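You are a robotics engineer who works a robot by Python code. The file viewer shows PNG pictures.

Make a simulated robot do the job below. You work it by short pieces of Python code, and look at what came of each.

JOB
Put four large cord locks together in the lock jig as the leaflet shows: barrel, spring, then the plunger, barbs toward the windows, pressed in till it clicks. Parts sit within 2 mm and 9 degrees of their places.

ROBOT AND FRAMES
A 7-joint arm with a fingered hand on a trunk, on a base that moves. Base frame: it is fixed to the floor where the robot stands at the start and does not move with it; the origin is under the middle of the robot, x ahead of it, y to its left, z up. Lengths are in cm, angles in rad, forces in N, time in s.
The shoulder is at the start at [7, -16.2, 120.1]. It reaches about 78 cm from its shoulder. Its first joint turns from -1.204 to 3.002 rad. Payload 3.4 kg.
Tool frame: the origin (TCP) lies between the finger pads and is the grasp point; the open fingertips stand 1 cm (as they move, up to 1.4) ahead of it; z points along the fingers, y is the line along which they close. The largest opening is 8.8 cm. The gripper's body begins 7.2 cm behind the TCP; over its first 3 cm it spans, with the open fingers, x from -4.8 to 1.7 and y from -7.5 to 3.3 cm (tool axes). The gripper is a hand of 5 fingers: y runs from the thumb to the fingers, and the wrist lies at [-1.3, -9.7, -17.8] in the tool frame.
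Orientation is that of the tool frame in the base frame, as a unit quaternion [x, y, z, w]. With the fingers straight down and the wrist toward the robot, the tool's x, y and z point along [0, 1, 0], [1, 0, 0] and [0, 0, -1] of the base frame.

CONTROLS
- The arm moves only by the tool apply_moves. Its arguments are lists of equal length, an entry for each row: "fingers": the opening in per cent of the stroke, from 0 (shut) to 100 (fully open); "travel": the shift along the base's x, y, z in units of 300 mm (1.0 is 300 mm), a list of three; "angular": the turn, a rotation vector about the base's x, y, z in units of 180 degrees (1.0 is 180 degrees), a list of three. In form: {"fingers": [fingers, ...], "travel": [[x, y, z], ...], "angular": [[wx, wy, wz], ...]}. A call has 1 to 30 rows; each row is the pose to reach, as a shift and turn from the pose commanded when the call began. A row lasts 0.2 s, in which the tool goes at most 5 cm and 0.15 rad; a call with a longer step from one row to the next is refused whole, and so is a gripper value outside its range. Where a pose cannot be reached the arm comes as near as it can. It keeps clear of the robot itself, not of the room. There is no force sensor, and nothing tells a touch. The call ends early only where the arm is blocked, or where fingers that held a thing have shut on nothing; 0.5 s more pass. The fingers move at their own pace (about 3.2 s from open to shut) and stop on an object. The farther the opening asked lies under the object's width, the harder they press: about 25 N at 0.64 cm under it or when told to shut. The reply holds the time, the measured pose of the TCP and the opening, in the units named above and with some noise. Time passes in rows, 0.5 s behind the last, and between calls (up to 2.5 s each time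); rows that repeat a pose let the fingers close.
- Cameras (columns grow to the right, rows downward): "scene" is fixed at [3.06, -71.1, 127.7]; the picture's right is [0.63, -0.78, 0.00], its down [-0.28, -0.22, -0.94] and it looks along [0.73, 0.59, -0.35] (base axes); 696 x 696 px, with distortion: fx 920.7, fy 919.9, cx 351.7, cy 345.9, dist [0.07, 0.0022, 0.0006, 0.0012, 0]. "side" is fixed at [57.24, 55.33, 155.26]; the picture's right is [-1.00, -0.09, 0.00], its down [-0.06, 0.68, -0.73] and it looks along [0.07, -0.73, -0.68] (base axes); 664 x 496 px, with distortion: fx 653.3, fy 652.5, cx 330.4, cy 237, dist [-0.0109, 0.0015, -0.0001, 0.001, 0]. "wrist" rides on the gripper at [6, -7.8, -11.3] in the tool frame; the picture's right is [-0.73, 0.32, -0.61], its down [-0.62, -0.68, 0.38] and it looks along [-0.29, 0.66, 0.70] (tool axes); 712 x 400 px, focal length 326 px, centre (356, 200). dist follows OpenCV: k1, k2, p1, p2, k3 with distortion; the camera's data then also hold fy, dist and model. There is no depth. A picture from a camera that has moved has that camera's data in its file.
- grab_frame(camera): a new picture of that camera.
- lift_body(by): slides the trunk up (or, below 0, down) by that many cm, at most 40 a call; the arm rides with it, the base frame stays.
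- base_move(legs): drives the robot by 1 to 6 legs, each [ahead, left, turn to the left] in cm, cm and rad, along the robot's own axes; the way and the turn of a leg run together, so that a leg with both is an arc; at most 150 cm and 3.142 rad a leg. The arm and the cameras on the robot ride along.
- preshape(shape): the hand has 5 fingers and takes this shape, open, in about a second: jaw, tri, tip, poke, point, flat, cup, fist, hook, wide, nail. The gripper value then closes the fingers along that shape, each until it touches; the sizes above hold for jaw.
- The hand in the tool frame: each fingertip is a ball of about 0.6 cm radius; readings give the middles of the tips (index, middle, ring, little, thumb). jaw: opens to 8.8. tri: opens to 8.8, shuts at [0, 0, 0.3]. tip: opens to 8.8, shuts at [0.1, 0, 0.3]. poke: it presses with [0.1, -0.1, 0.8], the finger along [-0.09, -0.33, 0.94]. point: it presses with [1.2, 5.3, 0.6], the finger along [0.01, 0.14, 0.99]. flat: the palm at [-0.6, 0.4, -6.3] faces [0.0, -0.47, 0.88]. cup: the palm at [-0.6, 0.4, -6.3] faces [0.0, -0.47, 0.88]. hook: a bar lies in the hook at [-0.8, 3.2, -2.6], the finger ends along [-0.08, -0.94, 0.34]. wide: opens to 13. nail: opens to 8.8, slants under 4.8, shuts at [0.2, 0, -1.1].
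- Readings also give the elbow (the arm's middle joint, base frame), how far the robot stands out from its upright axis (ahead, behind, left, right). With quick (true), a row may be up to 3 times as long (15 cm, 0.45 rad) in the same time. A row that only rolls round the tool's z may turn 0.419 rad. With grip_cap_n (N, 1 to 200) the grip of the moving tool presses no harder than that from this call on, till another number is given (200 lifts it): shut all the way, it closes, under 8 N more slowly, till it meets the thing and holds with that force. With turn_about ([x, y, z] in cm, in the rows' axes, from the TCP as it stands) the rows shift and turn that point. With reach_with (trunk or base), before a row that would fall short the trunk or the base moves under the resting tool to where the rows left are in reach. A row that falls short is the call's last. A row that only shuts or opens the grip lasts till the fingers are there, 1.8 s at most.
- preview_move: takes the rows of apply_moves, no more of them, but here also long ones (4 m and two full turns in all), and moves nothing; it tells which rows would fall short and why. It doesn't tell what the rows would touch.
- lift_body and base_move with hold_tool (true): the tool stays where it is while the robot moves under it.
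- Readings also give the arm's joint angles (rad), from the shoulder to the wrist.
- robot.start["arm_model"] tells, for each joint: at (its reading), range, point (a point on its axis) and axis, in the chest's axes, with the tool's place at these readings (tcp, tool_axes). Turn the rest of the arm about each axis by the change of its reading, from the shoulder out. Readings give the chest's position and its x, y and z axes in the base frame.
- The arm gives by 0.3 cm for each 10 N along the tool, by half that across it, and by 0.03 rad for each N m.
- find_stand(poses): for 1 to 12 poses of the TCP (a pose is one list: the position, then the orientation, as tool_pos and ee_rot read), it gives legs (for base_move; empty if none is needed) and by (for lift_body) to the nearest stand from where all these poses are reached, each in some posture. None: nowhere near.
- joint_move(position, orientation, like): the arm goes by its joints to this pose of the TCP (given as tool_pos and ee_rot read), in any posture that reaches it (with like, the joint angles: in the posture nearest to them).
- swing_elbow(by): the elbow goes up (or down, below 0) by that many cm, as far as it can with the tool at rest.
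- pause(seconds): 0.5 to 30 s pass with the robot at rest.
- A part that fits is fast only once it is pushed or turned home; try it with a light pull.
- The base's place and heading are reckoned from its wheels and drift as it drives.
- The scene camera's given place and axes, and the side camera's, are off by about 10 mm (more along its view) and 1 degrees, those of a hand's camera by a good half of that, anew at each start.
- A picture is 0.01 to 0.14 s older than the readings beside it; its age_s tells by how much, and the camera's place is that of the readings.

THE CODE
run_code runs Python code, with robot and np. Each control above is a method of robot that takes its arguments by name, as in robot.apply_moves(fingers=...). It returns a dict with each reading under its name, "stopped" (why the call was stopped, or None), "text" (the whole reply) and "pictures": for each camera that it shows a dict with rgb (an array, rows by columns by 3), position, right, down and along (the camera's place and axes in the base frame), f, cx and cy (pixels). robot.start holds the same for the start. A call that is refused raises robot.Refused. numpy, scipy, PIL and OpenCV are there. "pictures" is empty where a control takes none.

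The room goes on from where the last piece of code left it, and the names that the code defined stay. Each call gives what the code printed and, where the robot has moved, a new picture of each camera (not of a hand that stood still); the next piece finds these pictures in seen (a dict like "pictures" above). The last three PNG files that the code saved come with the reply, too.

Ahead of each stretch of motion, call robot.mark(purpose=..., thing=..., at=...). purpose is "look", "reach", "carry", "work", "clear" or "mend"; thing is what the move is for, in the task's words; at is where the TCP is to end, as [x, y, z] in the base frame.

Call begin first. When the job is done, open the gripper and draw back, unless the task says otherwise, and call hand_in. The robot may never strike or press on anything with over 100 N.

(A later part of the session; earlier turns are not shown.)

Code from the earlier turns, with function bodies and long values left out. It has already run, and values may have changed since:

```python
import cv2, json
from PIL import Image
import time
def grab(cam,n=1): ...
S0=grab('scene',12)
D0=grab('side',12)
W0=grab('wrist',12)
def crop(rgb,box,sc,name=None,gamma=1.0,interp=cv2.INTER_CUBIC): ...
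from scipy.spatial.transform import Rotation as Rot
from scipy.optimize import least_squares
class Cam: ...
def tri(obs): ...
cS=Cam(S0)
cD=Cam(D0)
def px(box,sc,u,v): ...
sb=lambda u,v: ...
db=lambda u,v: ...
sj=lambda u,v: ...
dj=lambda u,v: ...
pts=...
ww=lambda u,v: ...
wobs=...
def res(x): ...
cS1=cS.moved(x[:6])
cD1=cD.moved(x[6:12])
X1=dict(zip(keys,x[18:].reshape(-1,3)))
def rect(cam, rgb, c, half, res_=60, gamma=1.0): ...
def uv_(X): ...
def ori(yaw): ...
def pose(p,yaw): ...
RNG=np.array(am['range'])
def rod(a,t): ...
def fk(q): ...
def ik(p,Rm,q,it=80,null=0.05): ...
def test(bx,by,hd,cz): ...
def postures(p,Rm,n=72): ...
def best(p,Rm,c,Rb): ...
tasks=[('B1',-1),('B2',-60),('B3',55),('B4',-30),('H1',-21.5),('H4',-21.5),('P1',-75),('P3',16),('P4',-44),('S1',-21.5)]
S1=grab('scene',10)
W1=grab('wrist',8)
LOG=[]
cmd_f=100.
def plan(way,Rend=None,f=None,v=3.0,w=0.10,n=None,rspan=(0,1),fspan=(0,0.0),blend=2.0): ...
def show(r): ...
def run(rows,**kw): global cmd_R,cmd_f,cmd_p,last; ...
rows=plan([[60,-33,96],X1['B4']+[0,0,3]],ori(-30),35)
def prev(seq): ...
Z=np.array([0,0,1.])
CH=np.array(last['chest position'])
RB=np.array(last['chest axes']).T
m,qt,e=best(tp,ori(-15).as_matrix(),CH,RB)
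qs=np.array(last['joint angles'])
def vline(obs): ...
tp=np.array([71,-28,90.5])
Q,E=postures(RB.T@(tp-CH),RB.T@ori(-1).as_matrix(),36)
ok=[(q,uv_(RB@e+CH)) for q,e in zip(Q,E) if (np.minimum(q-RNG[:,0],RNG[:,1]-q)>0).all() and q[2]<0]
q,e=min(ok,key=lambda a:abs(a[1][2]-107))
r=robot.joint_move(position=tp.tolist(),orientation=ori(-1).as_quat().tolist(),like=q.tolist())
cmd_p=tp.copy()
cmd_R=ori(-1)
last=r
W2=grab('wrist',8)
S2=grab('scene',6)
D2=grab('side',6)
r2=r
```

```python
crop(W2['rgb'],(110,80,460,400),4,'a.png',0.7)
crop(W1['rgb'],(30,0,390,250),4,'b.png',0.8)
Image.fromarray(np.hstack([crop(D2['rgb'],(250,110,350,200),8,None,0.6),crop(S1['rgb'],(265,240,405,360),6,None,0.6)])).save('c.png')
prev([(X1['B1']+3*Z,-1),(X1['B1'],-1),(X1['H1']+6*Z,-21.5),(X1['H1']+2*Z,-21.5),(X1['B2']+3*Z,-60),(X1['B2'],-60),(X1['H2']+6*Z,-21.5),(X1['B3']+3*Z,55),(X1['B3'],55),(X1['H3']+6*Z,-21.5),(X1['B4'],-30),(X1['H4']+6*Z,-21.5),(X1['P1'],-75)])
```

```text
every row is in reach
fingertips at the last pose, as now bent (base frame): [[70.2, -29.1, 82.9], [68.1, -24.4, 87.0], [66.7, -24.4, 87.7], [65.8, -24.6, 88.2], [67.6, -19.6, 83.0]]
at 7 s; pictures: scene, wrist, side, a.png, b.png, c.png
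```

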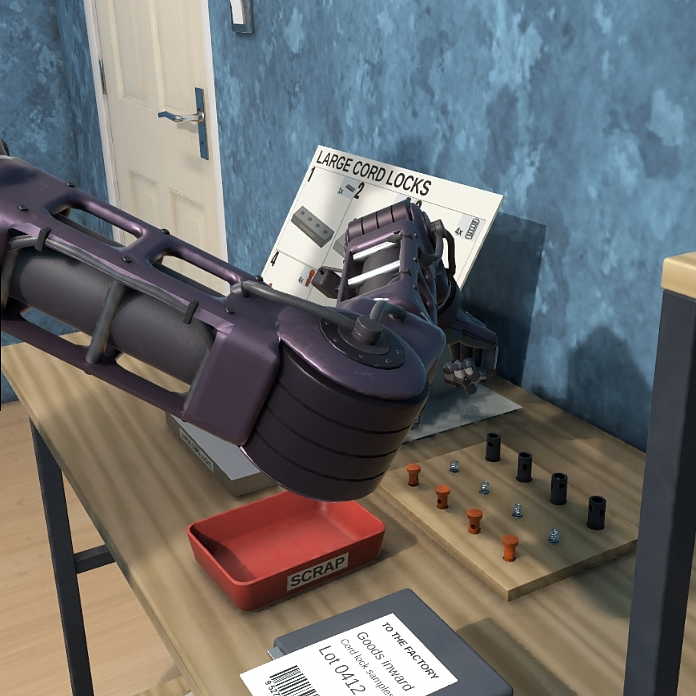

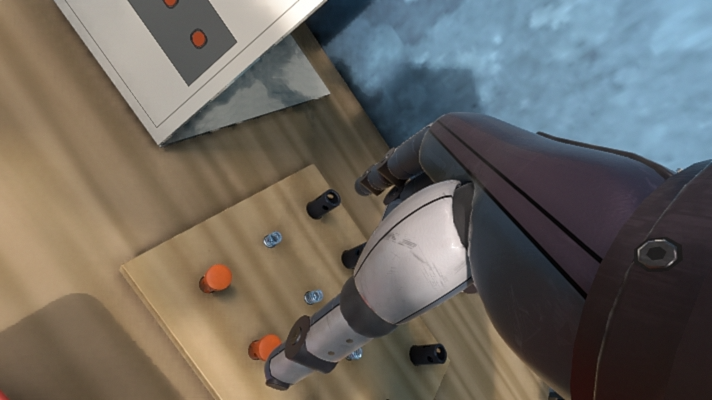

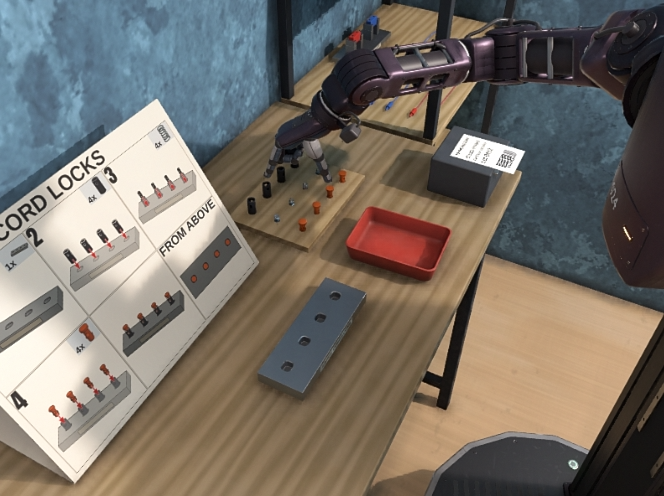

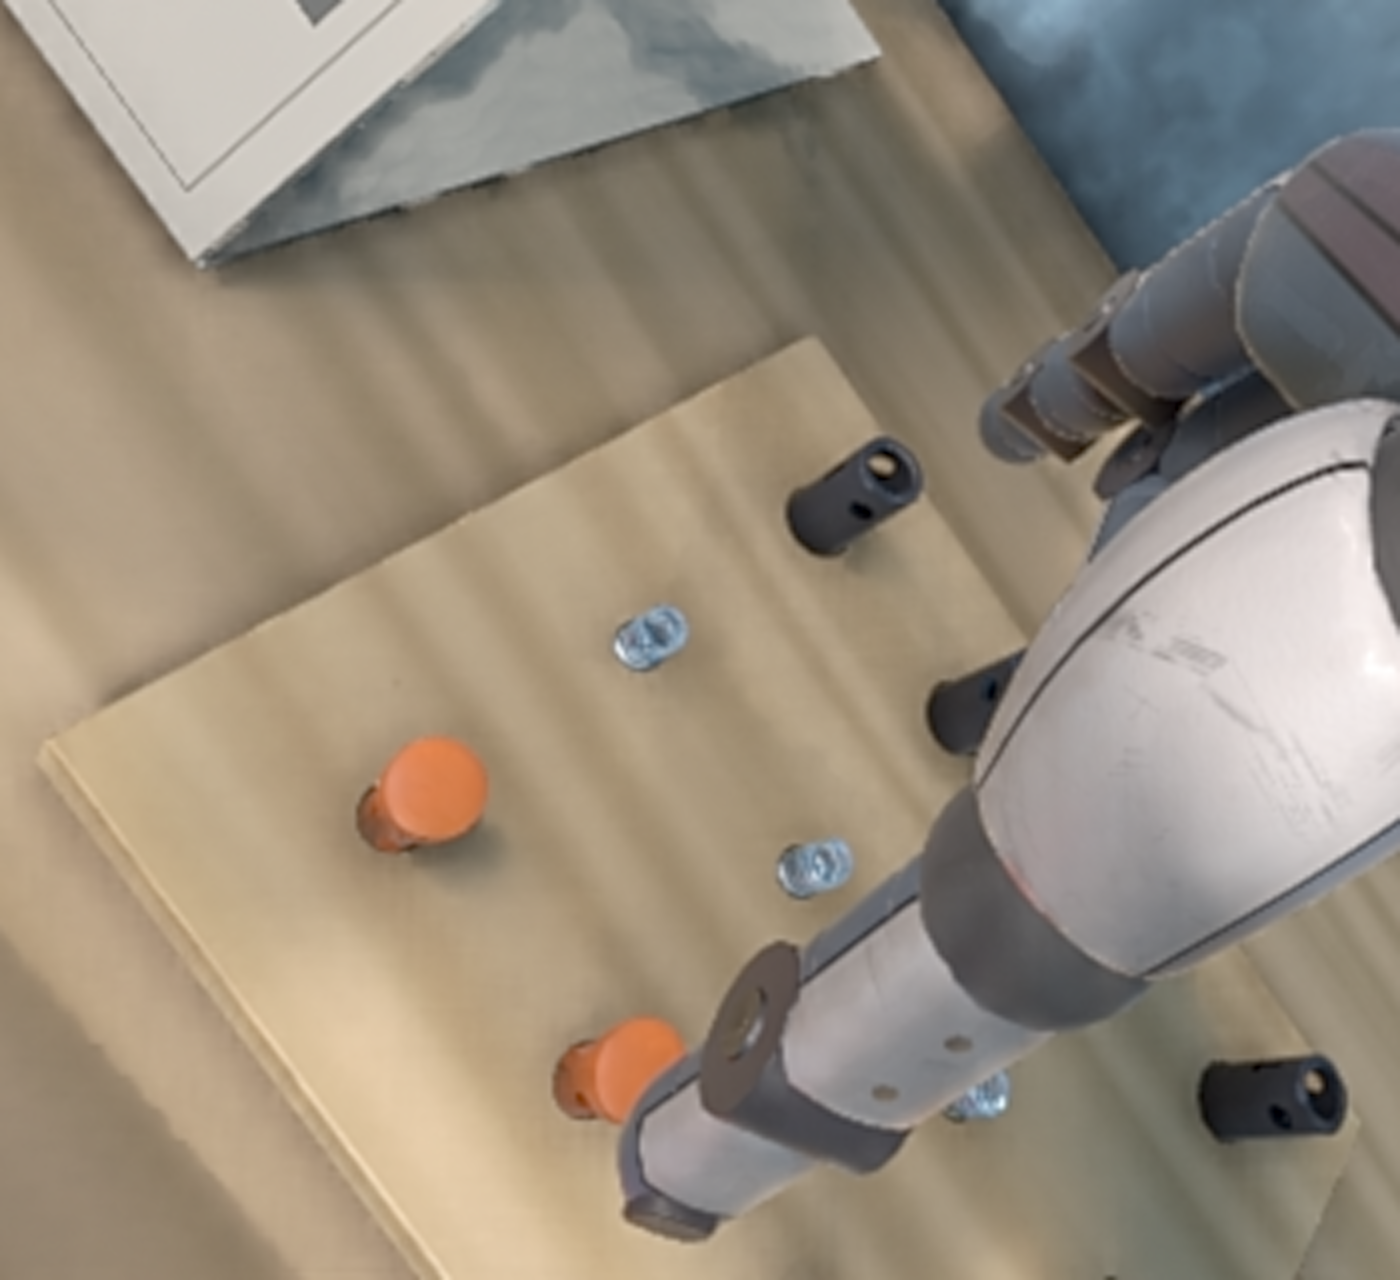

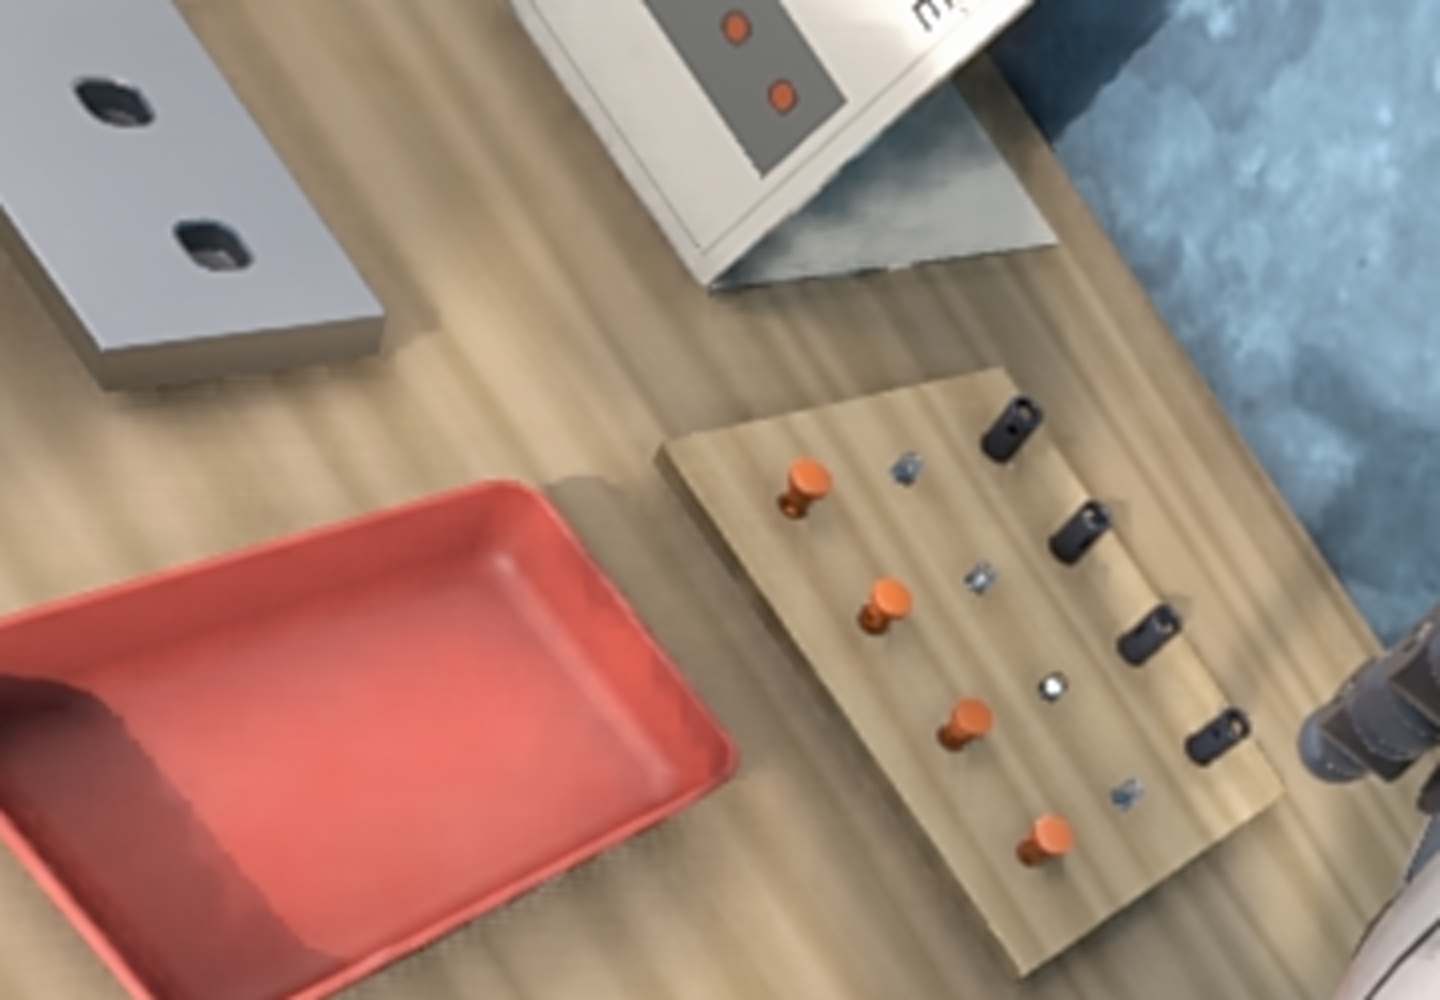

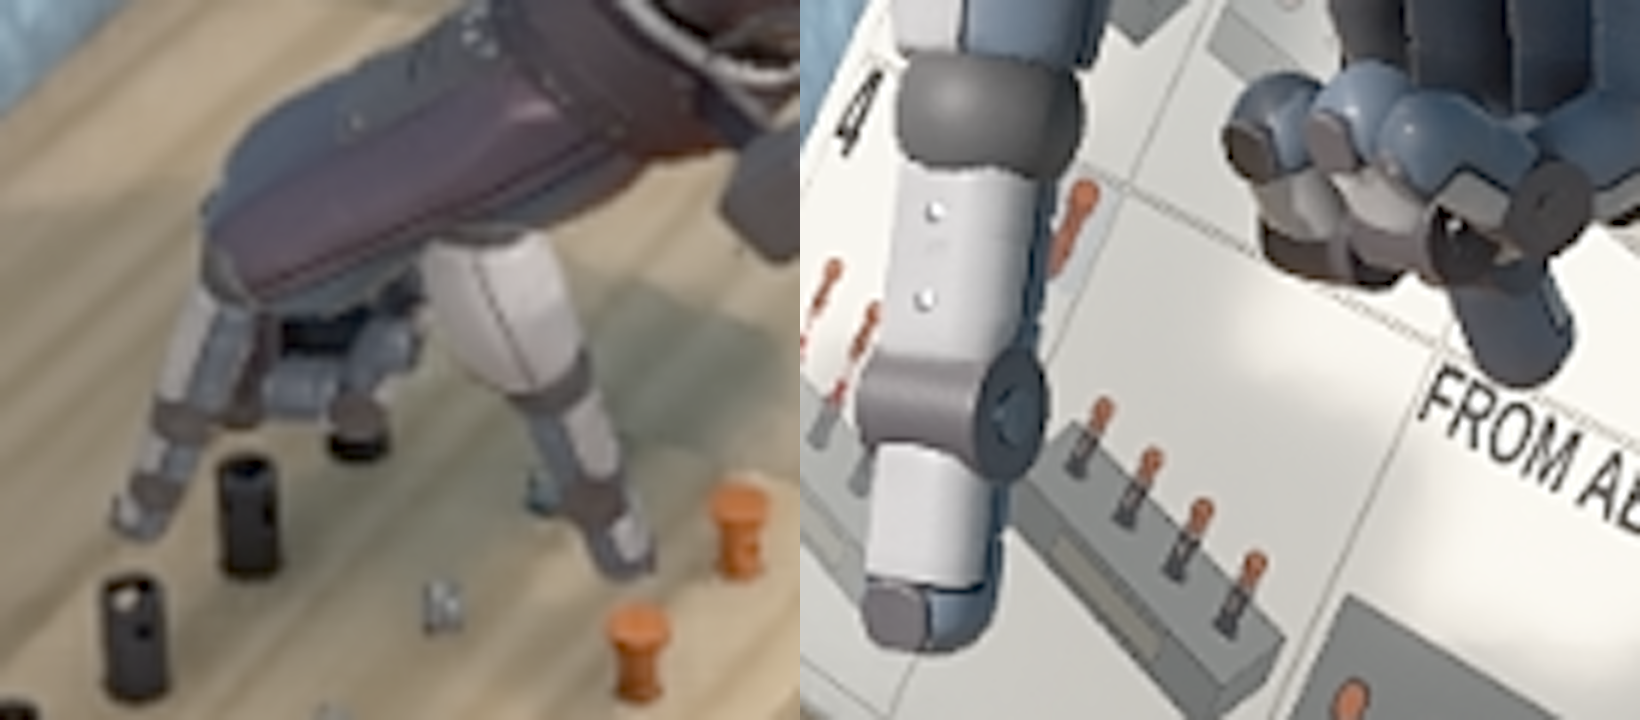

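```python
def blob(rgb,c,rad,fn):
    x0,y0=int(c[0])-rad,int(c[1])-rad; a=np.asarray(rgb,float)[max(y0,0):y0+2*rad+1,x0:x0+2*rad+1]; w=fn(a); w=np.clip((w-w.max()*.3),0,w.max()*.4)
    yy,xx=np.mgrid[:w.shape[0],:w.shape[1]]; return np.array([x0+(w*xx).sum()/w.sum(),max(y0,0)+(w*yy).sum()/w.sum()])
org=lambda a:a[...,0]-a[...,1]
w1=lambda u,v:px((30,0),4,u,v); w2=lambda u,v:px((110,80),4,u,v)
VIEWS={'W0':W0,'W1':W1,'W2':W2}
# nominal mount from reading
cw=Cam(W2); Rt=Rot.from_quat(r2['ee_rot']).as_matrix(); print(Rt.T@(cw.C-r2['tool_pos']),(Rt.T@cw.R).T.round(4))
cw0=Cam(robot.start['pictures']['wrist']); Rt0=Rot.from_quat(robot.start['ee_rot']).as_matrix(); print(Rt0.T@(cw0.C-robot.start['tool_pos']),(Rt0.T@cw0.R).T.round(4))
print(seen['wrist']['position'],W2['position'],r2['pictures'].keys())
OBS=[]
for k,(a,b) in pts.items():
    sg=0.3 if k[0] in 'PBH' else 0.6
    if k[0]=='S': continue
    OBS+=[('S',k,a,sg),('D',k,b,sg)]
for k,a in wobs.items(): OBS.append(('W0',k,a,0.5))
for k,a in dict(P1=(810,478),P2=(892,598),P3=(973,717),P4=(1054,834),B1=(1027,411),B2=(1096,515),B3=(1166,618),B4=(1235,722),H3=(116,100),H4=(214,244),J2=(102,350),J3=(384,316),K1=(663,443),K2=(1003,366),K3=(1026,972),K4=(1285,790),F=(1058,243),G=(703,253),G2=(764,178),G3=(848,100)).items(): OBS.append(('W1',k,w1(*a),0.35))
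for k,a in dict(P1=(436,788),B1=(889,470),B4=(1320,1093),K1=(50,738),K2=(814,335),K4=(1360,1127),F=(882,54),G=(188,190),G2=(315,28)).items(): OBS.append(('W2',k,w2(*a),0.4))
OBS+=[('D','K1',db(670,864),.5),('D','K3',db(1122,287),.5),('D','G3',px((0,90),3,724,471),.5),('W0','K1',ww(622,274),.6),('W0','K2',ww(907,240),.6),('W0','K3',ww(972,795),.6),('W0','F',ww(948,135),.6),
 ('S','G2',px((230,135),4,662,1085),.5),('S','G3',px((230,135),4,726,946),.5),('S','G',px((230,135),4,620,1206),.5)]
OBS=[o for o in OBS if o[:2]!=('D','G3')]+[('D','G2',px((0,90),3,724,471),.5),('D','G3',px((0,90),3,683,407),.5)]
for v,im,k,c,rad in [('S',S0,'D4',(395.5,381),6),('S',S0,'D3',(382,373),6),('S',S0,'D2',(369,364.5),6),('S',S0,'D1',(356.5,357),6),('D',D0,'D4',(227,242),6),('D',D0,'D3',(217,253.5),6),('D',D0,'D2',(205.5,265.5),6),('D',D0,'D1',(193.5,278.5),6),('W1',W1,'D4',(225,24),7),('W1',W1,'D3',(214,7),7),('W2',W2,'D4',(198,38),13)]:
    OBS.append((v,k,blob(im['rgb'],c,rad,org),0.2))
MP=Rt.T@(cw.C-r2['tool_pos']); MR=Rt.T@cw.R
def toolpose(view):
    c=Cam(view); R=c.R@MR.T; return c.C-R@MP,R
def tw(view,p): t,R=toolpose(view); return t+R@np.array(p)
ti,tt=r2['fingertips'][0],r2['fingertips'][4]
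FIX=[('D',tw(W2,ti),px((250,110),8,137,516),.6),('D',tw(W2,tt),px((250,110),8,623,550),.6),('S',tw(W1,tt),px((265,240),6,932-800,597),1.),('S',tw(W1,ti),px((265,240),6,1523-800,337),1.),('W2',tw(W2,ti),w2(1015,428),.8)]
def wcam(view,m,d=None):
    c=Cam(view); c.C=c.C+c.R@m[:3]; c.R=c.R@Rot.from_rotvec(m[3:6]).as_matrix()
    if len(m)>6: c.fx=c.fy=c.fx*(1+m[6]); c.cx+=m[7]; c.cy+=m[8]
    return c if d is None else c.moved(d)
def BA():
    global cS1,cD1,MNT,X1,VD
    ks=sorted({o[1] for o in OBS}); vs=list(VIEWS); n0=21+6*len(vs)
    def cams(x):
        C={'S':cS.moved(x[:6]),'D':cD.moved(x[6:12])}
        for i,v in enumerate(vs): C[v]=wcam(VIEWS[v],x[12:21],x[21+6*i:27+6*i])
        return C
    C=cams(np.zeros(n0)); Xi=np.array([tri([(C[o[0]],o[2]) for o in OBS if o[1]==k])[0] for k in ks])
    def res(x):
        C=cams(x); X=dict(zip(ks,x[n0:].reshape(-1,3))); r=[]
        for v,k,uv,sg in OBS: r.append((C[v].proj(X[k])-uv)/sg)
        for v,p,uv,sg in FIX: r.append((C[v].proj(p)-uv)/sg)
        for g in ['P','B','K','HJ']:
            z=np.array([X[k][2] for k in ks if k[0] in g]); r.append((z-z.mean())/0.02)
        r+=[x[:3]/.8,x[3:6]/.015,x[6:9]/.8,x[9:12]/.015,x[12:15]/.45,x[15:18]/.008,x[18:19]/.002,(x[19:21]+.25)/.4]
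        for i,v in enumerate(vs): r.append(x[21+6*i:27+6*i]/(np.array([.3,.3,.04,.001,.001,.005]) if v=='W0' else np.array([.04,.04,.04,.001,.001,.001])))
        return np.concatenate(r)
    o=least_squares(res,np.r_[np.zeros(n0),Xi.ravel()],loss='soft_l1',f_scale=2,x_scale='jac'); x=o.x
    C=cams(x); cS1,cD1=C['S'],C['D']; MNT=x[12:21]; X1.update(dict(zip(ks,x[n0:].reshape(-1,3)))); VD=dict(zip(vs,x[21:n0].reshape(-1,6)))
    sd=np.sqrt(np.diag(np.linalg.inv(o.jac.T@o.jac)))
    print('cost',o.cost,len(o.fun)-len(x)); print(x[:12].round(3)); print('mnt',MNT.round(4),sd[12:21].round(4)); print(x[21:n0].reshape(-1,6).round(3))
    for i,ob in enumerate(OBS+FIX):
        e=o.fun[2*i:2*i+2]
        if np.abs(e).max()>2 or i>=len(OBS): print('res',ob[0],ob[1],(e*ob[3]).round(2))
    for i,k in enumerate(ks):
        if k[0] in 'BPHKJ': print(k,X1[k].round(2),sd[n0+3*i:n0+3*i+3].round(2))
np.set_printoptions(suppress=True,linewidth=160)
BA()
```

```text
[  6.00070484  -7.6852796  -11.41845081] [[-0.7262  0.3216 -0.6076]
 [-0.6238 -0.6797  0.3859]
 [-0.2889  0.6593  0.6942]]
[  5.84605577  -7.85394423 -11.35286272] [[-0.7255  0.3238 -0.6073]
 [-0.6243 -0.681   0.3828]
 [-0.2896  0.6569  0.6962]]
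[ 63.42 -21.87 101.87] [ 63.42 -21.87 101.87] dict_keys([])
cost 32.96988666276092 139
[ 0.231 -0.681  0.105  0.012  0.022 -0.007  0.768 -0.028  0.378  0.003  0.013  0.01 ]
mnt [ 0.5829  0.4769 -0.2637  0.0012  0.0143  0.0005  0.0006 -0.3234 -0.1915] [0.0771 0.0809 0.1144 0.0024 0.0023 0.0026 0.0019 0.3884 0.3893]
[[ 0.491  0.061  0.001  0.    -0.    -0.001]
 [ 0.019 -0.001  0.011 -0.    -0.    -0.   ]
 [-0.029 -0.004 -0.009 -0.     0.     0.   ]]
res D [ 75.76911972 -28.05146353  90.17642274] [0.88 0.39]
res D [ 66.01016852 -27.94581473  90.42403088] [-0.39 -0.45]
res S [ 40.53066687 -36.63651831 108.53726147] [ 0.74 -1.74]
res S [ 50.29016318 -36.53634351 108.30967244] [-0.66  2.2 ]
res W2 [ 75.76911972 -28.05146353  90.17642274] [ 0.12 -0.08]
B1 [ 79.15 -28.83  83.93] [0.08 0.06 0.08]
B2 [ 77.32 -33.48  83.92] [0.08 0.07 0.08]
B3 [ 75.48 -38.11  83.92] [0.08 0.07 0.08]
B4 [ 73.65 -42.77  83.92] [0.08 0.07 0.08]
H1 [68.22  3.32 82.25] [0.13 0.11 0.09]
H2 [66.46 -1.14 82.27] [0.12 0.1  0.09]
H3 [64.7  -5.6  82.26] [0.11 0.09 0.09]
H4 [ 62.92 -10.07  82.26] [0.1  0.08 0.09]
J1 [65.58  7.3  82.26] [0.15 0.14 0.09]
J2 [ 58.25 -11.27  82.25] [0.1  0.08 0.09]
J3 [ 64.65 -13.79  82.26] [0.1  0.07 0.09]
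J4 [72.06  4.85 82.26] [0.14 0.13 0.09]
K1 [ 68.35 -20.94  81.32] [0.08 0.06 0.09]
K2 [ 83.14 -26.73  81.32] [0.11 0.07 0.1 ]
K3 [ 60.36 -41.28  81.32] [0.1  0.09 0.1 ]
K4 [ 75.06 -47.05  81.32] [0.1  0.11 0.1 ]
P1 [ 69.82 -25.22  83.17] [0.07 0.05 0.08]
P2 [ 68.   -29.86  83.17] [0.07 0.06 0.08]
P3 [ 66.17 -34.51  83.16] [0.07 0.06 0.08]
P4 [ 64.35 -39.15  83.17] [0.08 0.06 0.08]
at 7 s; pictures: none, as the robot has not moved
```

```python
def fkpose(r):
    p,R,_,_=fk(np.array(r['joint angles'])); B=np.array(r['chest axes']).T; return B@p+r['chest position'],B@R
r1={'joint angles':[-1.159, 1.002, 1.674, 2.48, 1.573, -1.412, 0.347],'chest position':[19.41,-0.39,120.09],'chest axes':[[1.0, 0.0037, 0.0007], [-0.0037, 1.0, 0.0023], [-0.0007, -0.0023, 1.0]],'tool_pos':[45.58,-36.63,108.73],'ee_rot':[0.706,0.708,0.002,-0.002]}
def cmp(r,w):
    p,R=fkpose(r); c=Cam(w); Rt=Rot.from_quat(r['ee_rot']).as_matrix()
    print('fk-read',(p-r['tool_pos']).round(2),Rot.from_matrix(R@Rt.T).as_rotvec().round(4),'cam in fk',(R.T@(c.C-p)).round(2),'cam in read',(Rt.T@(c.C-r['tool_pos'])).round(2),Rot.from_matrix(Rt.T@c.R@MR.T).as_rotvec().round(4))
cmp(robot.start,W0); cmp(r1,W1); cmp(r2,W2); print(r2['text'])
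```

```text
fk-read [-0.04  0.19 -0.  ] [-0.0009  0.0016  0.    ] cam in fk [  5.64  -7.83 -11.35] cam in read [  5.85  -7.85 -11.35] [ 0.0035 -0.0011 -0.0001]
fk-read [0.18 0.24 0.09] [-0.0052 -0.0019  0.0009] cam in fk [  5.79  -7.93 -11.19] cam in read [  6.08  -7.77 -11.23] [ 0.0008 -0.0036 -0.0012]
fk-read [0.15 0.24 0.14] [-0.0019 -0.0009  0.0003] cam in fk [  5.74  -7.82 -11.3 ] cam in read [  6.    -7.69 -11.42] [0. 0. 0.]
t: 7.2
tool_pos: [70.97, -28.0, 90.43]
ee_rot: [0.713, 0.701, -0.001, -0.001]
finger_gap: 8.61
shape: tip
fingertips: [[0.03, 4.8, 0.24], [-0.84, -0.26, -3.9], [-2.07, -0.68, -4.59], [-3.14, -0.77, -5.07], [-0.03, -4.96, 0.02]]
joint angles: [0.6, 1.023, -0.693, 1.861, 0.745, -1.161, 0.684]
elbow: [38.5, -41.48, 106.9]
trunk travel left (down, up): [-68.7, 25.3]
robot x, y, heading: [19.44, -0.25, 0.004]
stands out: [57.1, 26.1, 26.1, 49.4]
chest position: [19.54, -0.31, 120.1]
chest axes: [[1.0, 0.0038, -0.0005], [-0.0038, 1.0, 0.0021], [0.0005, -0.0021, 1.0]]
at 7 s; pictures: none, as the robot has not moved
```

```python
BG=dict(R=0.75,F=0.66,Ri=0.51,zc=0.62,rc=0.24,ww=0.18,w0=0.7,w1=1.4,L=3.3)
def sd_barrel(p,g):
    a,b,z=p[:,0],p[:,1],p[:,2]; r=np.hypot(a,b)
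    side=np.maximum(r-g['R'],np.abs(a)-g['F'])
    return np.stack([side,z,-z-g['L'],(side+z+0.05)*.707,np.minimum(g['Ri']-r,z+g['L']-0.2),g['rc']-np.hypot(b,z+g['zc']),-np.maximum(np.abs(a)-g['ww'],np.maximum(z+g['w0'],-z-g['w1']))])
PG=dict(Rh=0.69,hh=0.42,Rs=0.47,zc=1.35,rc=0.22,wb=0.13,pb=0.12,zb=1.62,lb=0.3,L=2.4)
def sd_plunger(p,g):
    a,b,z=p[:,0],p[:,1],p[:,2]; r=np.hypot(a,b)
    head=np.maximum(np.maximum(r-g['Rh'],(r-g['Rh']+z+0.06)*.707),np.maximum(z,-z-g['hh']))
    stem=np.maximum(r-g['Rs'],np.maximum(z+.1,-z-g['L']))
    k=g['pb']/g['lb']; barb=np.maximum(np.maximum(np.abs(a)-g['wb'],np.maximum(z+g['zb'],-z-g['zb']-g['lb'])),(np.abs(b)-g['Rs']-g['pb']-k*(z+g['zb']))/np.hypot(1,k))
    m=np.minimum(np.minimum(head,stem),barb); f=lambda s:np.where(s<=m,m,-9)
    return np.stack([f(head),f(stem),f(barb),g['rc']-np.hypot(b,z+g['zc'])])
def march(cam,box,sd,g,pos,Rm,ss=3):
    xs=box[0]+(np.arange((box[2]-box[0])*ss)+.5)/ss-.5; ys=box[1]+(np.arange((box[3]-box[1])*ss)+.5)/ss-.5
    G=np.stack(np.meshgrid(xs,ys),-1); sh=G.shape[:2]
    G=G+np.random.RandomState(0).uniform(-.5,.5,G.shape)/ss
    d=(cam.ray(G.reshape(-1,2))@Rm); o=(cam.C-pos)@Rm
    cen=np.array([0,0,-g['L']/2]); rad=np.hypot(g['L']/2,0.9); tc=d@(cen-o); t=tc-rad
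    act=np.arange(len(d)); hit=np.zeros(len(d),bool)
    for i in range(45):
        s=sd(o+d[act]*t[act,None],g).max(0); t[act]+=s; h=s<0.002; hit[act[h]]=True
        act=act[~h&(t[act]<tc[act]+rad)]
        if not len(act): break
    p=o+d[hit]*t[hit,None]; s=sd(p,g); idn=np.full(len(d),-1); idn[hit]=s.argmax(0); s0=s.max(0)
    n=np.stack([sd(p+e*1e-3,g).max(0)-s0 for e in np.eye(3)],-1); n/=np.linalg.norm(n,axis=1)[:,None]+1e-9
    N=np.zeros((len(d),3)); N[hit]=n@Rm.T; Pp=np.zeros((len(d),3)); Pp[hit]=p
    return idn.reshape(sh),N.reshape(sh+(3,)),Pp.reshape(sh+(3,))
def down(a,ss,sig):
    a=cv2.GaussianBlur(a.astype(np.float32),(0,0),sig*ss); return cv2.resize(a,(a.shape[1]//ss,a.shape[0]//ss),interpolation=cv2.INTER_AREA)
def Rz_(y,tx=0,ty=0): return (Rot.from_rotvec(np.radians([tx,ty,0]))*Rot.from_euler('z',y,degrees=True)).as_matrix()
def hull(cam,pos,r,z0,z1,box,Rm=np.eye(3)):
    t=np.linspace(0,2*np.pi,24); P=np.vstack([np.c_[r*np.cos(t),r*np.sin(t),np.full(24,z)] for z in (z0,z1)])@Rm.T+pos; uv=cam.proj(P)
    if box is None: return [int(uv[:,0].min())-2,int(uv[:,1].min())-2,int(uv[:,0].max())+4,int(uv[:,1].max())+4]
    m=np.zeros((box[3]-box[1],box[2]-box[0]),np.uint8); cv2.fillConvexPoly(m,cv2.convexHull(((uv-box[:2])*16).astype(np.int32)),1,shift=4); return m>0
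class Patch:
    def __init__(s,cam,rgb,sd,g,pos,vis,rbase=0.9,occ=None,ss=3,sig=0.4,bg=None):
        s.cam=cam; s.sd=sd; s.ss=ss; s.sig=sig; b=hull(cam,pos,1.05,0.2,-vis,None); H,W=rgb.shape[:2]
        s.box=b=[max(b[0],0),max(b[1],0),min(b[2],W),min(b[3],H)]; s.img=np.asarray(rgb,np.float32)[b[1]:b[3],b[0]:b[2]]
        s.m=hull(cam,pos,1.05,0.2,-vis,b)
        if rbase: s.m&=~hull(cam,pos,rbase+.1,-vis+.15,-vis-2,b)
        if occ is not None: s.m&=~occ[b[1]:b[3],b[0]:b[2]]
        yy,xx=np.mgrid[-1:1:s.m.shape[0]*1j,-1:1:s.m.shape[1]*1j]; s.poly=[xx*0+1,xx,yy,xx*yy,xx*xx,yy*yy]
        if bg is not None: s.poly+=list(np.moveaxis(bg[b[1]:b[3],b[0]:b[2]]/128,-1,0))
    def res(s,g,pos,Rm,cam=None):
        idn,N,Pp=march(cam or s.cam,s.box,s.sd,g,pos,Rm,s.ss); F=[]
        if s.sd is sd_barrel:
            m=idn==0; F+=[m,m*N[...,0],m*N[...,1],m*Pp[...,2],(idn==1),idn==3,idn==4,(idn==4)*np.maximum(Pp[...,2],-.6),idn>=5]
        else:
            m=idn==0; F+=[m,m*N[...,0],m*N[...,1],m*N[...,2]]; m=(idn==1)|(idn==2); F+=[m,m*N[...,0],m*N[...,1],m*N[...,2],m*Pp[...,2],m*N[...,0]*N[...,1],m*N[...,0]**2,idn==3,(idn==3)*N[...,2]]
        F=[down(f,s.ss,s.sig) for f in F]; b=down(idn<0,s.ss,s.sig); F+=[b*p for p in s.poly]
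        A=np.stack(F,-1); Am=A[s.m].astype(float); c=np.linalg.solve(Am.T@Am+1e-3*np.eye(A.shape[-1]),Am.T@s.img[s.m]); s.syn=A@c
        return (s.syn-s.img)[s.m].ravel()/8
    def pic(s,h=300,gamma=0.6):
        a=np.hstack([s.img,np.where(s.m[...,None],s.syn,s.img*.5)]); return crop(a,(0,0,a.shape[1],a.shape[0]),h/a.shape[0],None,gamma)[:h]
def gn(f,x,steps,it=6,verbose=False):
    x=np.array(x,float); steps=np.array(steps,float)
    for k in range(it):
        r=f(x); J=np.stack([(f(x+np.eye(len(x))[i]*steps[i])-f(x-np.eye(len(x))[i]*steps[i]))/2 for i in range(len(x))],1)
        w=1/np.sqrt(1+(r/2)**2); Hs=J.T@(J*w[:,None]); dx=-np.linalg.solve(Hs+1e-3*np.eye(len(x)),J.T@(r*w)); dx/=max(1,np.abs(dx).max()/4); x+=dx*steps
        if verbose: print(k,np.sqrt((r**2).mean()),x.round(3))
        if np.abs(dx).max()<0.08: break
    r=f(x); return x,np.sqrt(np.diag(np.linalg.inv(Hs+1e-6*np.eye(len(x)))))*steps*2,np.sqrt((r**2).mean())
def mosaic(rows,name):
    rows=[np.hstack([a[:min(b.shape[0] for b in r)] for a in r]) for r in rows]; W=max(r.shape[1] for r in rows)
    Image.fromarray(np.vstack([np.pad(r,((0,0),(0,W-r.shape[1]),(0,0))) for r in rows])).save(name)
YAW={'B1':-1,'B2':-60,'B3':55,'B4':-30,'P1':-75,'P2':-7,'P3':16,'P4':-44}
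t0=time.time(); pics=[]; gs=[]
gk=['R','F','Ri','zc','rc','ww','w0','w1']
for k in ['B1','B2','B3','B4']:
    pa=Patch(cS1,S0['rgb'],sd_barrel,BG,X1[k],2.6,ss=4)
    def f(x):
        g=dict(BG); g.update(zip(gk,x[5:])); return np.r_[pa.res(g,X1[k]+cS1.R[:,0]*x[0]+cS1.R[:,1]*x[1],Rz_(x[2],x[3],x[4])),(x[5:]-[BG[a] for a in gk])/.03,x[3:5]/.5]
    x,sd,e=gn(f,[0,0,YAW[k],0,0]+[BG[a] for a in gk],[.03,.03,3,1,1]+[.03]*8); print(k,x.round(2),sd[2].round(1),round(e,2),time.time()-t0); pics.append(pa.pic(400)); gs.append(x)
mosaic([pics[:2],pics[2:]],'a.png')
```

```text
B1 [-0.01 -0.01  4.74  0.86 -1.51  0.72  0.67  0.52  0.72  0.27  0.14  0.69  1.4 ] 1.1 1.08 1.801976203918457
B2 [  0.    -0.02 -60.48   0.35  -0.16   0.74   0.65   0.53   0.62   0.28   0.18   0.62   1.37] 0.9 1.53 3.7318732738494873
B3 [ 0.01 -0.02 42.44 -0.59  1.25  0.73  0.69  0.56  0.68  0.2   0.18  0.62  1.4 ] 1.0 1.53 6.048044204711914
B4 [ -0.     0.01 -29.76  -0.13  -0.29   0.73   0.71   0.5    0.66   0.27   0.19   0.63   1.44] 1.2 1.23 8.66071891784668
at 7 s; pictures: a.png
```

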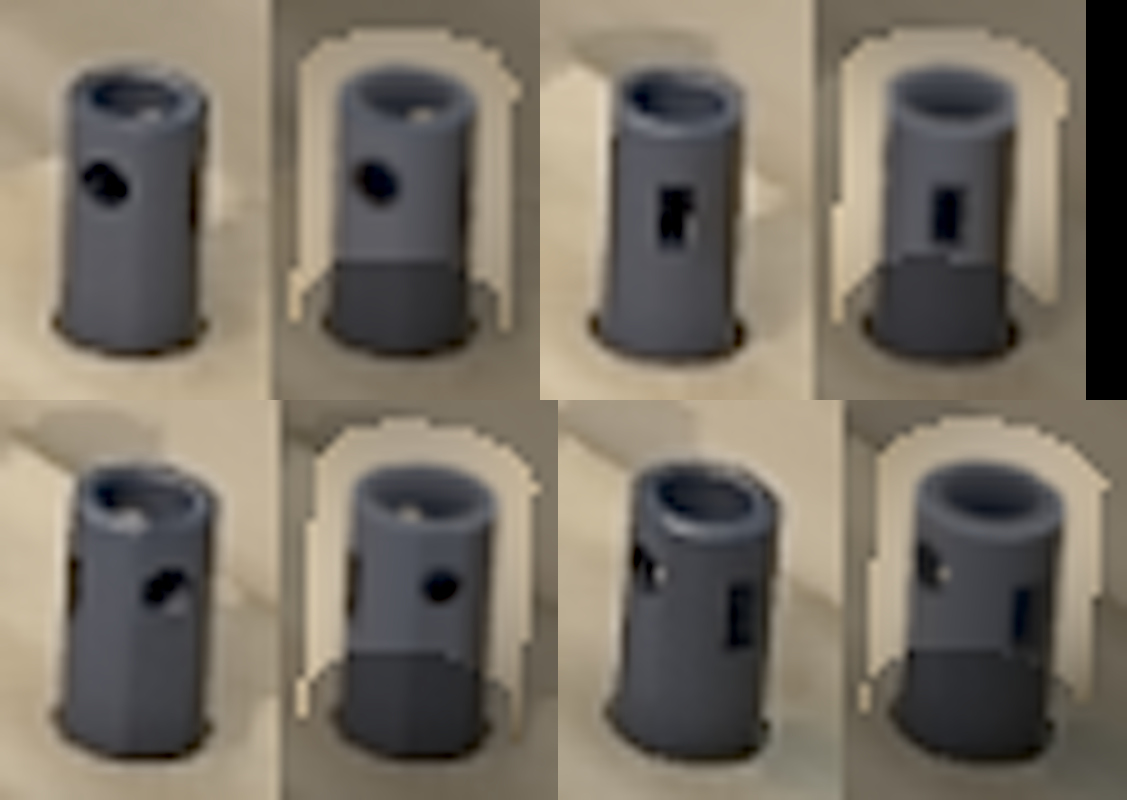

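```python
PSF={'S':(0.3,0.6),'D':(0.45,0.3),'W':(0.35,0.3)}
def down(a,ss,psf):
    a=cv2.GaussianBlur(a.astype(np.float32),(0,0),psf[0]*ss); a=cv2.resize(a,(a.shape[1]//ss,a.shape[0]//ss),interpolation=cv2.INTER_AREA)
    return a+psf[1]*(a-cv2.GaussianBlur(a,(0,0),1.0))
def _res(s,g,pos,Rm,cam=None):
    idn,N,Pp=march(cam or s.cam,s.box,s.sd,g,pos,Rm,s.ss); F=[]
    if s.sd is sd_barrel:
        m=idn==0; F+=[m,m*N[...,0],m*N[...,1],m*Pp[...,2],(idn==1)|(idn==3),(idn==3)*.2,idn==4,(idn==4)*np.maximum(Pp[...,2],-.7)]
        m=idn>=5; F[0]=F[0]+m*.5; F[1]=F[1]+.5*m*N[...,0]; F[2]=F[2]+.5*m*N[...,1]; F+=[m*.3,m*N[...,2]*.3]
    else:
        m=idn==0; F+=[m,m*N[...,0],m*N[...,1],m*N[...,2]]; m=(idn==1)|(idn==2); F+=[m,m*N[...,0],m*N[...,1],m*N[...,2],m*Pp[...,2],m*N[...,0]*N[...,1]*.2,m*N[...,0]**2*.2,idn==3,(idn==3)*N[...,2],(idn==3)*np.abs(Pp[...,0])]
    F=[down(f,s.ss,s.sig) for f in F]; b=down(idn<0,s.ss,s.sig); F+=[b*p for p in s.poly]
    A=np.stack(F,-1); Am=A[s.m].astype(float); c=np.linalg.solve(Am.T@Am+3e-3*np.eye(A.shape[-1]),Am.T@s.img[s.m]); s.syn=A@c
    return (s.syn-s.img)[s.m].ravel()/8
Patch.res=_res
BG.update(R=.73,F=.66,Ri=.53,zc=.68,rc=.26,ww=.18,w0=.63,w1=1.4)
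BK=['B1','B2','B3','B4']; PK=['P1','P2','P3','P4']
def jointfit(ks,sd,G,gk,vis,rb,views):
    pas={k:[(v,Patch(c,im['rgb'],sd,G,X1[k],vis,rbase=rb,ss=4,sig=PSF[v[0]])) for v,c,im,ok in views if ok is None or k in ok] for k in ks}
    st={k:np.r_[YAW[k],0,0,np.zeros(2*len(pas[k]))] for k in ks}
    def fk_(k,x,g): return np.concatenate([pa.res(g,X1[k]+pa.cam.R[:,:2]@x[3+2*i:5+2*i],Rz_(*x[:3])) for i,(v,pa) in enumerate(pas[k])]+[x[1:3]/.5])
    for rep in range(2):
        for k in ks:
            st[k],sd_,e=gn(lambda x:fk_(k,x,G),st[k],[3,1,1]+[.03]*(len(st[k])-3),it=4); YAW[k]=st[k][0]
            if rep: print(k,st[k].round(2),sd_[0].round(1),round(e,2))
        def fg(x):
            g=dict(G); g.update(zip(gk,x))
            for k in ks:
                for v,pa in pas[k]: i=len(gk)+2*'SDW'.index(v[0]); pa.sig=(max(x[i],.08),x[i+1])
            return np.concatenate([fk_(k,st[k],g) for k in ks])
        x,sd_,e=gn(fg,[G[a] for a in gk]+[a for c in 'SDW' for a in PSF[c]],[.02]*len(gk)+[.05,.1]*3,it=4); G.update(zip(gk,x)); print(dict(zip(gk,x.round(3).tolist())),x[len(gk):].round(2),e)
    return pas,st,x[len(gk):]
cW1=wcam(W1,MNT,VD['W1']); cW2=wcam(W2,MNT,VD['W2'])
t0=time.time()
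pas,stB,psf=jointfit(BK,sd_barrel,BG,gk,2.6,0.75,[('S',cS1,S0,None),('S',cS1,S2,None),('D',cD1,D0,None),('W',cW1,W1,None),('W',cW2,W2,['B1','B4'])])
mosaic([[pa.pic(220) for v,pa in pas[k][1:]] for k in BK],'a.png'); print(time.time()-t0)
```

```text
{'R': 0.73, 'F': 0.664, 'Ri': 0.534, 'zc': 0.724, 'rc': 0.279, 'ww': 0.178, 'w0': 0.598, 'w1': 1.407} [0.34 0.5  0.61 1.72 0.76 1.55] 1.1396267281985792
B1 [ 3.43 -0.02  0.4  -0.   -0.02 -0.01  0.01 -0.01 -0.02  0.06 -0.    0.06 -0.  ] 0.4 1.15
B2 [-61.55   0.66  -0.84   0.    -0.01   0.    -0.     0.    -0.03   0.11  -0.03] 0.5 1.37
B3 [48.28 -0.34  0.65  0.01  0.    0.01 -0.   -0.01 -0.05  0.1  -0.04] 0.5 1.2
B4 [-32.39  -0.05   0.18   0.     0.    -0.     0.    -0.02  -0.03   0.05  -0.     0.09   0.01] 0.3 0.92
{'R': 0.729, 'F': 0.664, 'Ri': 0.536, 'zc': 0.739, 'rc': 0.28, 'ww': 0.177, 'w0': 0.599, 'w1': 1.407} [0.35 0.51 0.61 1.81 0.75 1.47] 1.1334171644352649
89.50133061408997
at 7 s; pictures: a.png
```

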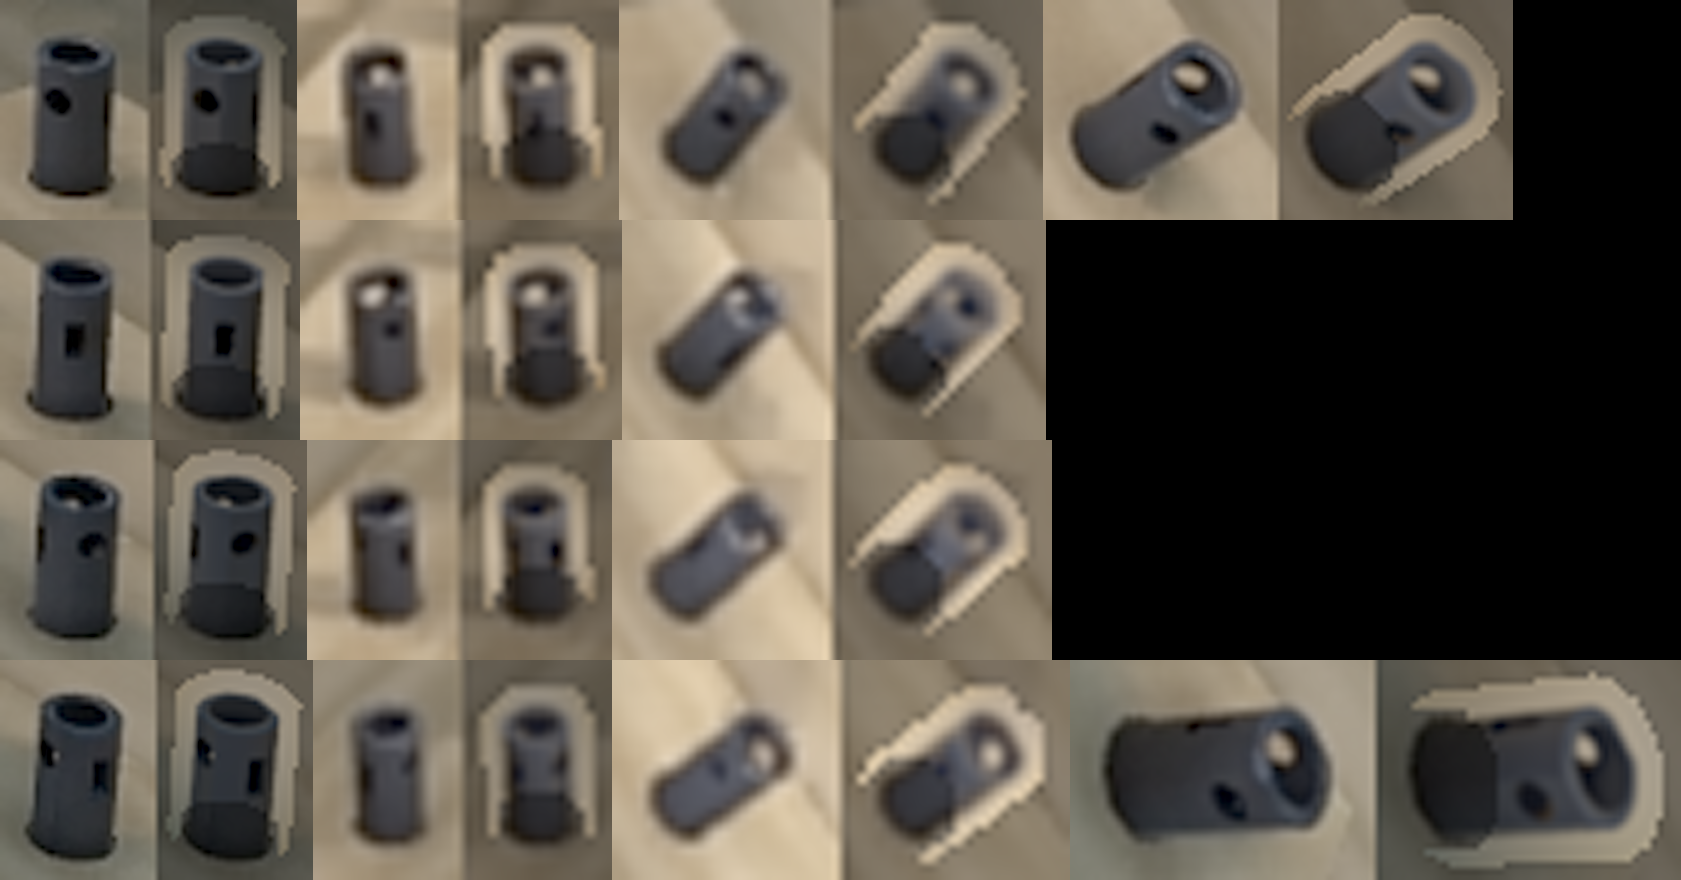

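```python
PSF={'S':(0.35,0.5),'D':(0.55,1.3),'W':(0.45,0.6)}
pasB=pas
gkP=['Rh','hh','Rs','zc','rc','wb','pb','zb']
pasP,stP,psf=jointfit(PK,sd_plunger,PG,gkP,2.25,0.35,[('S',cS1,S0,None),('S',cS1,S2,None),('D',cD1,D0,None),('W',cW1,W1,None),('W',cW2,W2,['P1'])])
mosaic([[pa.pic(220,0.9) for v,pa in pasP[k][:]] for k in PK],'a.png')
```

```text
{'Rh': 0.692, 'hh': 0.391, 'Rs': 0.468, 'zc': 1.294, 'rc': 0.258, 'wb': 0.173, 'pb': 0.098, 'zb': 1.629} [ 0.36 -0.21  0.41 -0.05  0.94  1.13] 1.3801306597855427
P1 [-62.41  -0.61  -0.39  -0.01  -0.04  -0.01  -0.05  -0.02   0.03  -0.    -0.03   0.05  -0.03] 1.3 1.37
P2 [-8.45 -0.01 -1.52  0.   -0.03  0.01 -0.03 -0.01 -0.02  0.02  0.01] 1.3 1.37
P3 [13.35 -0.9  -1.34 -0.02 -0.04 -0.02 -0.03 -0.01  0.01  0.01  0.03] 1.1 1.3
P4 [-37.88  -0.15  -1.85  -0.02  -0.01  -0.01  -0.01   0.02   0.01  -0.02   0.08] 3.1 1.46
{'Rh': 0.691, 'hh': 0.392, 'Rs': 0.467, 'zc': 1.253, 'rc': 0.251, 'wb': 0.214, 'pb': 0.092, 'zb': 1.638} [ 0.34 -0.19  0.39 -0.14  0.94  1.09] 1.3676664558833995
at 7 s; pictures: a.png
```

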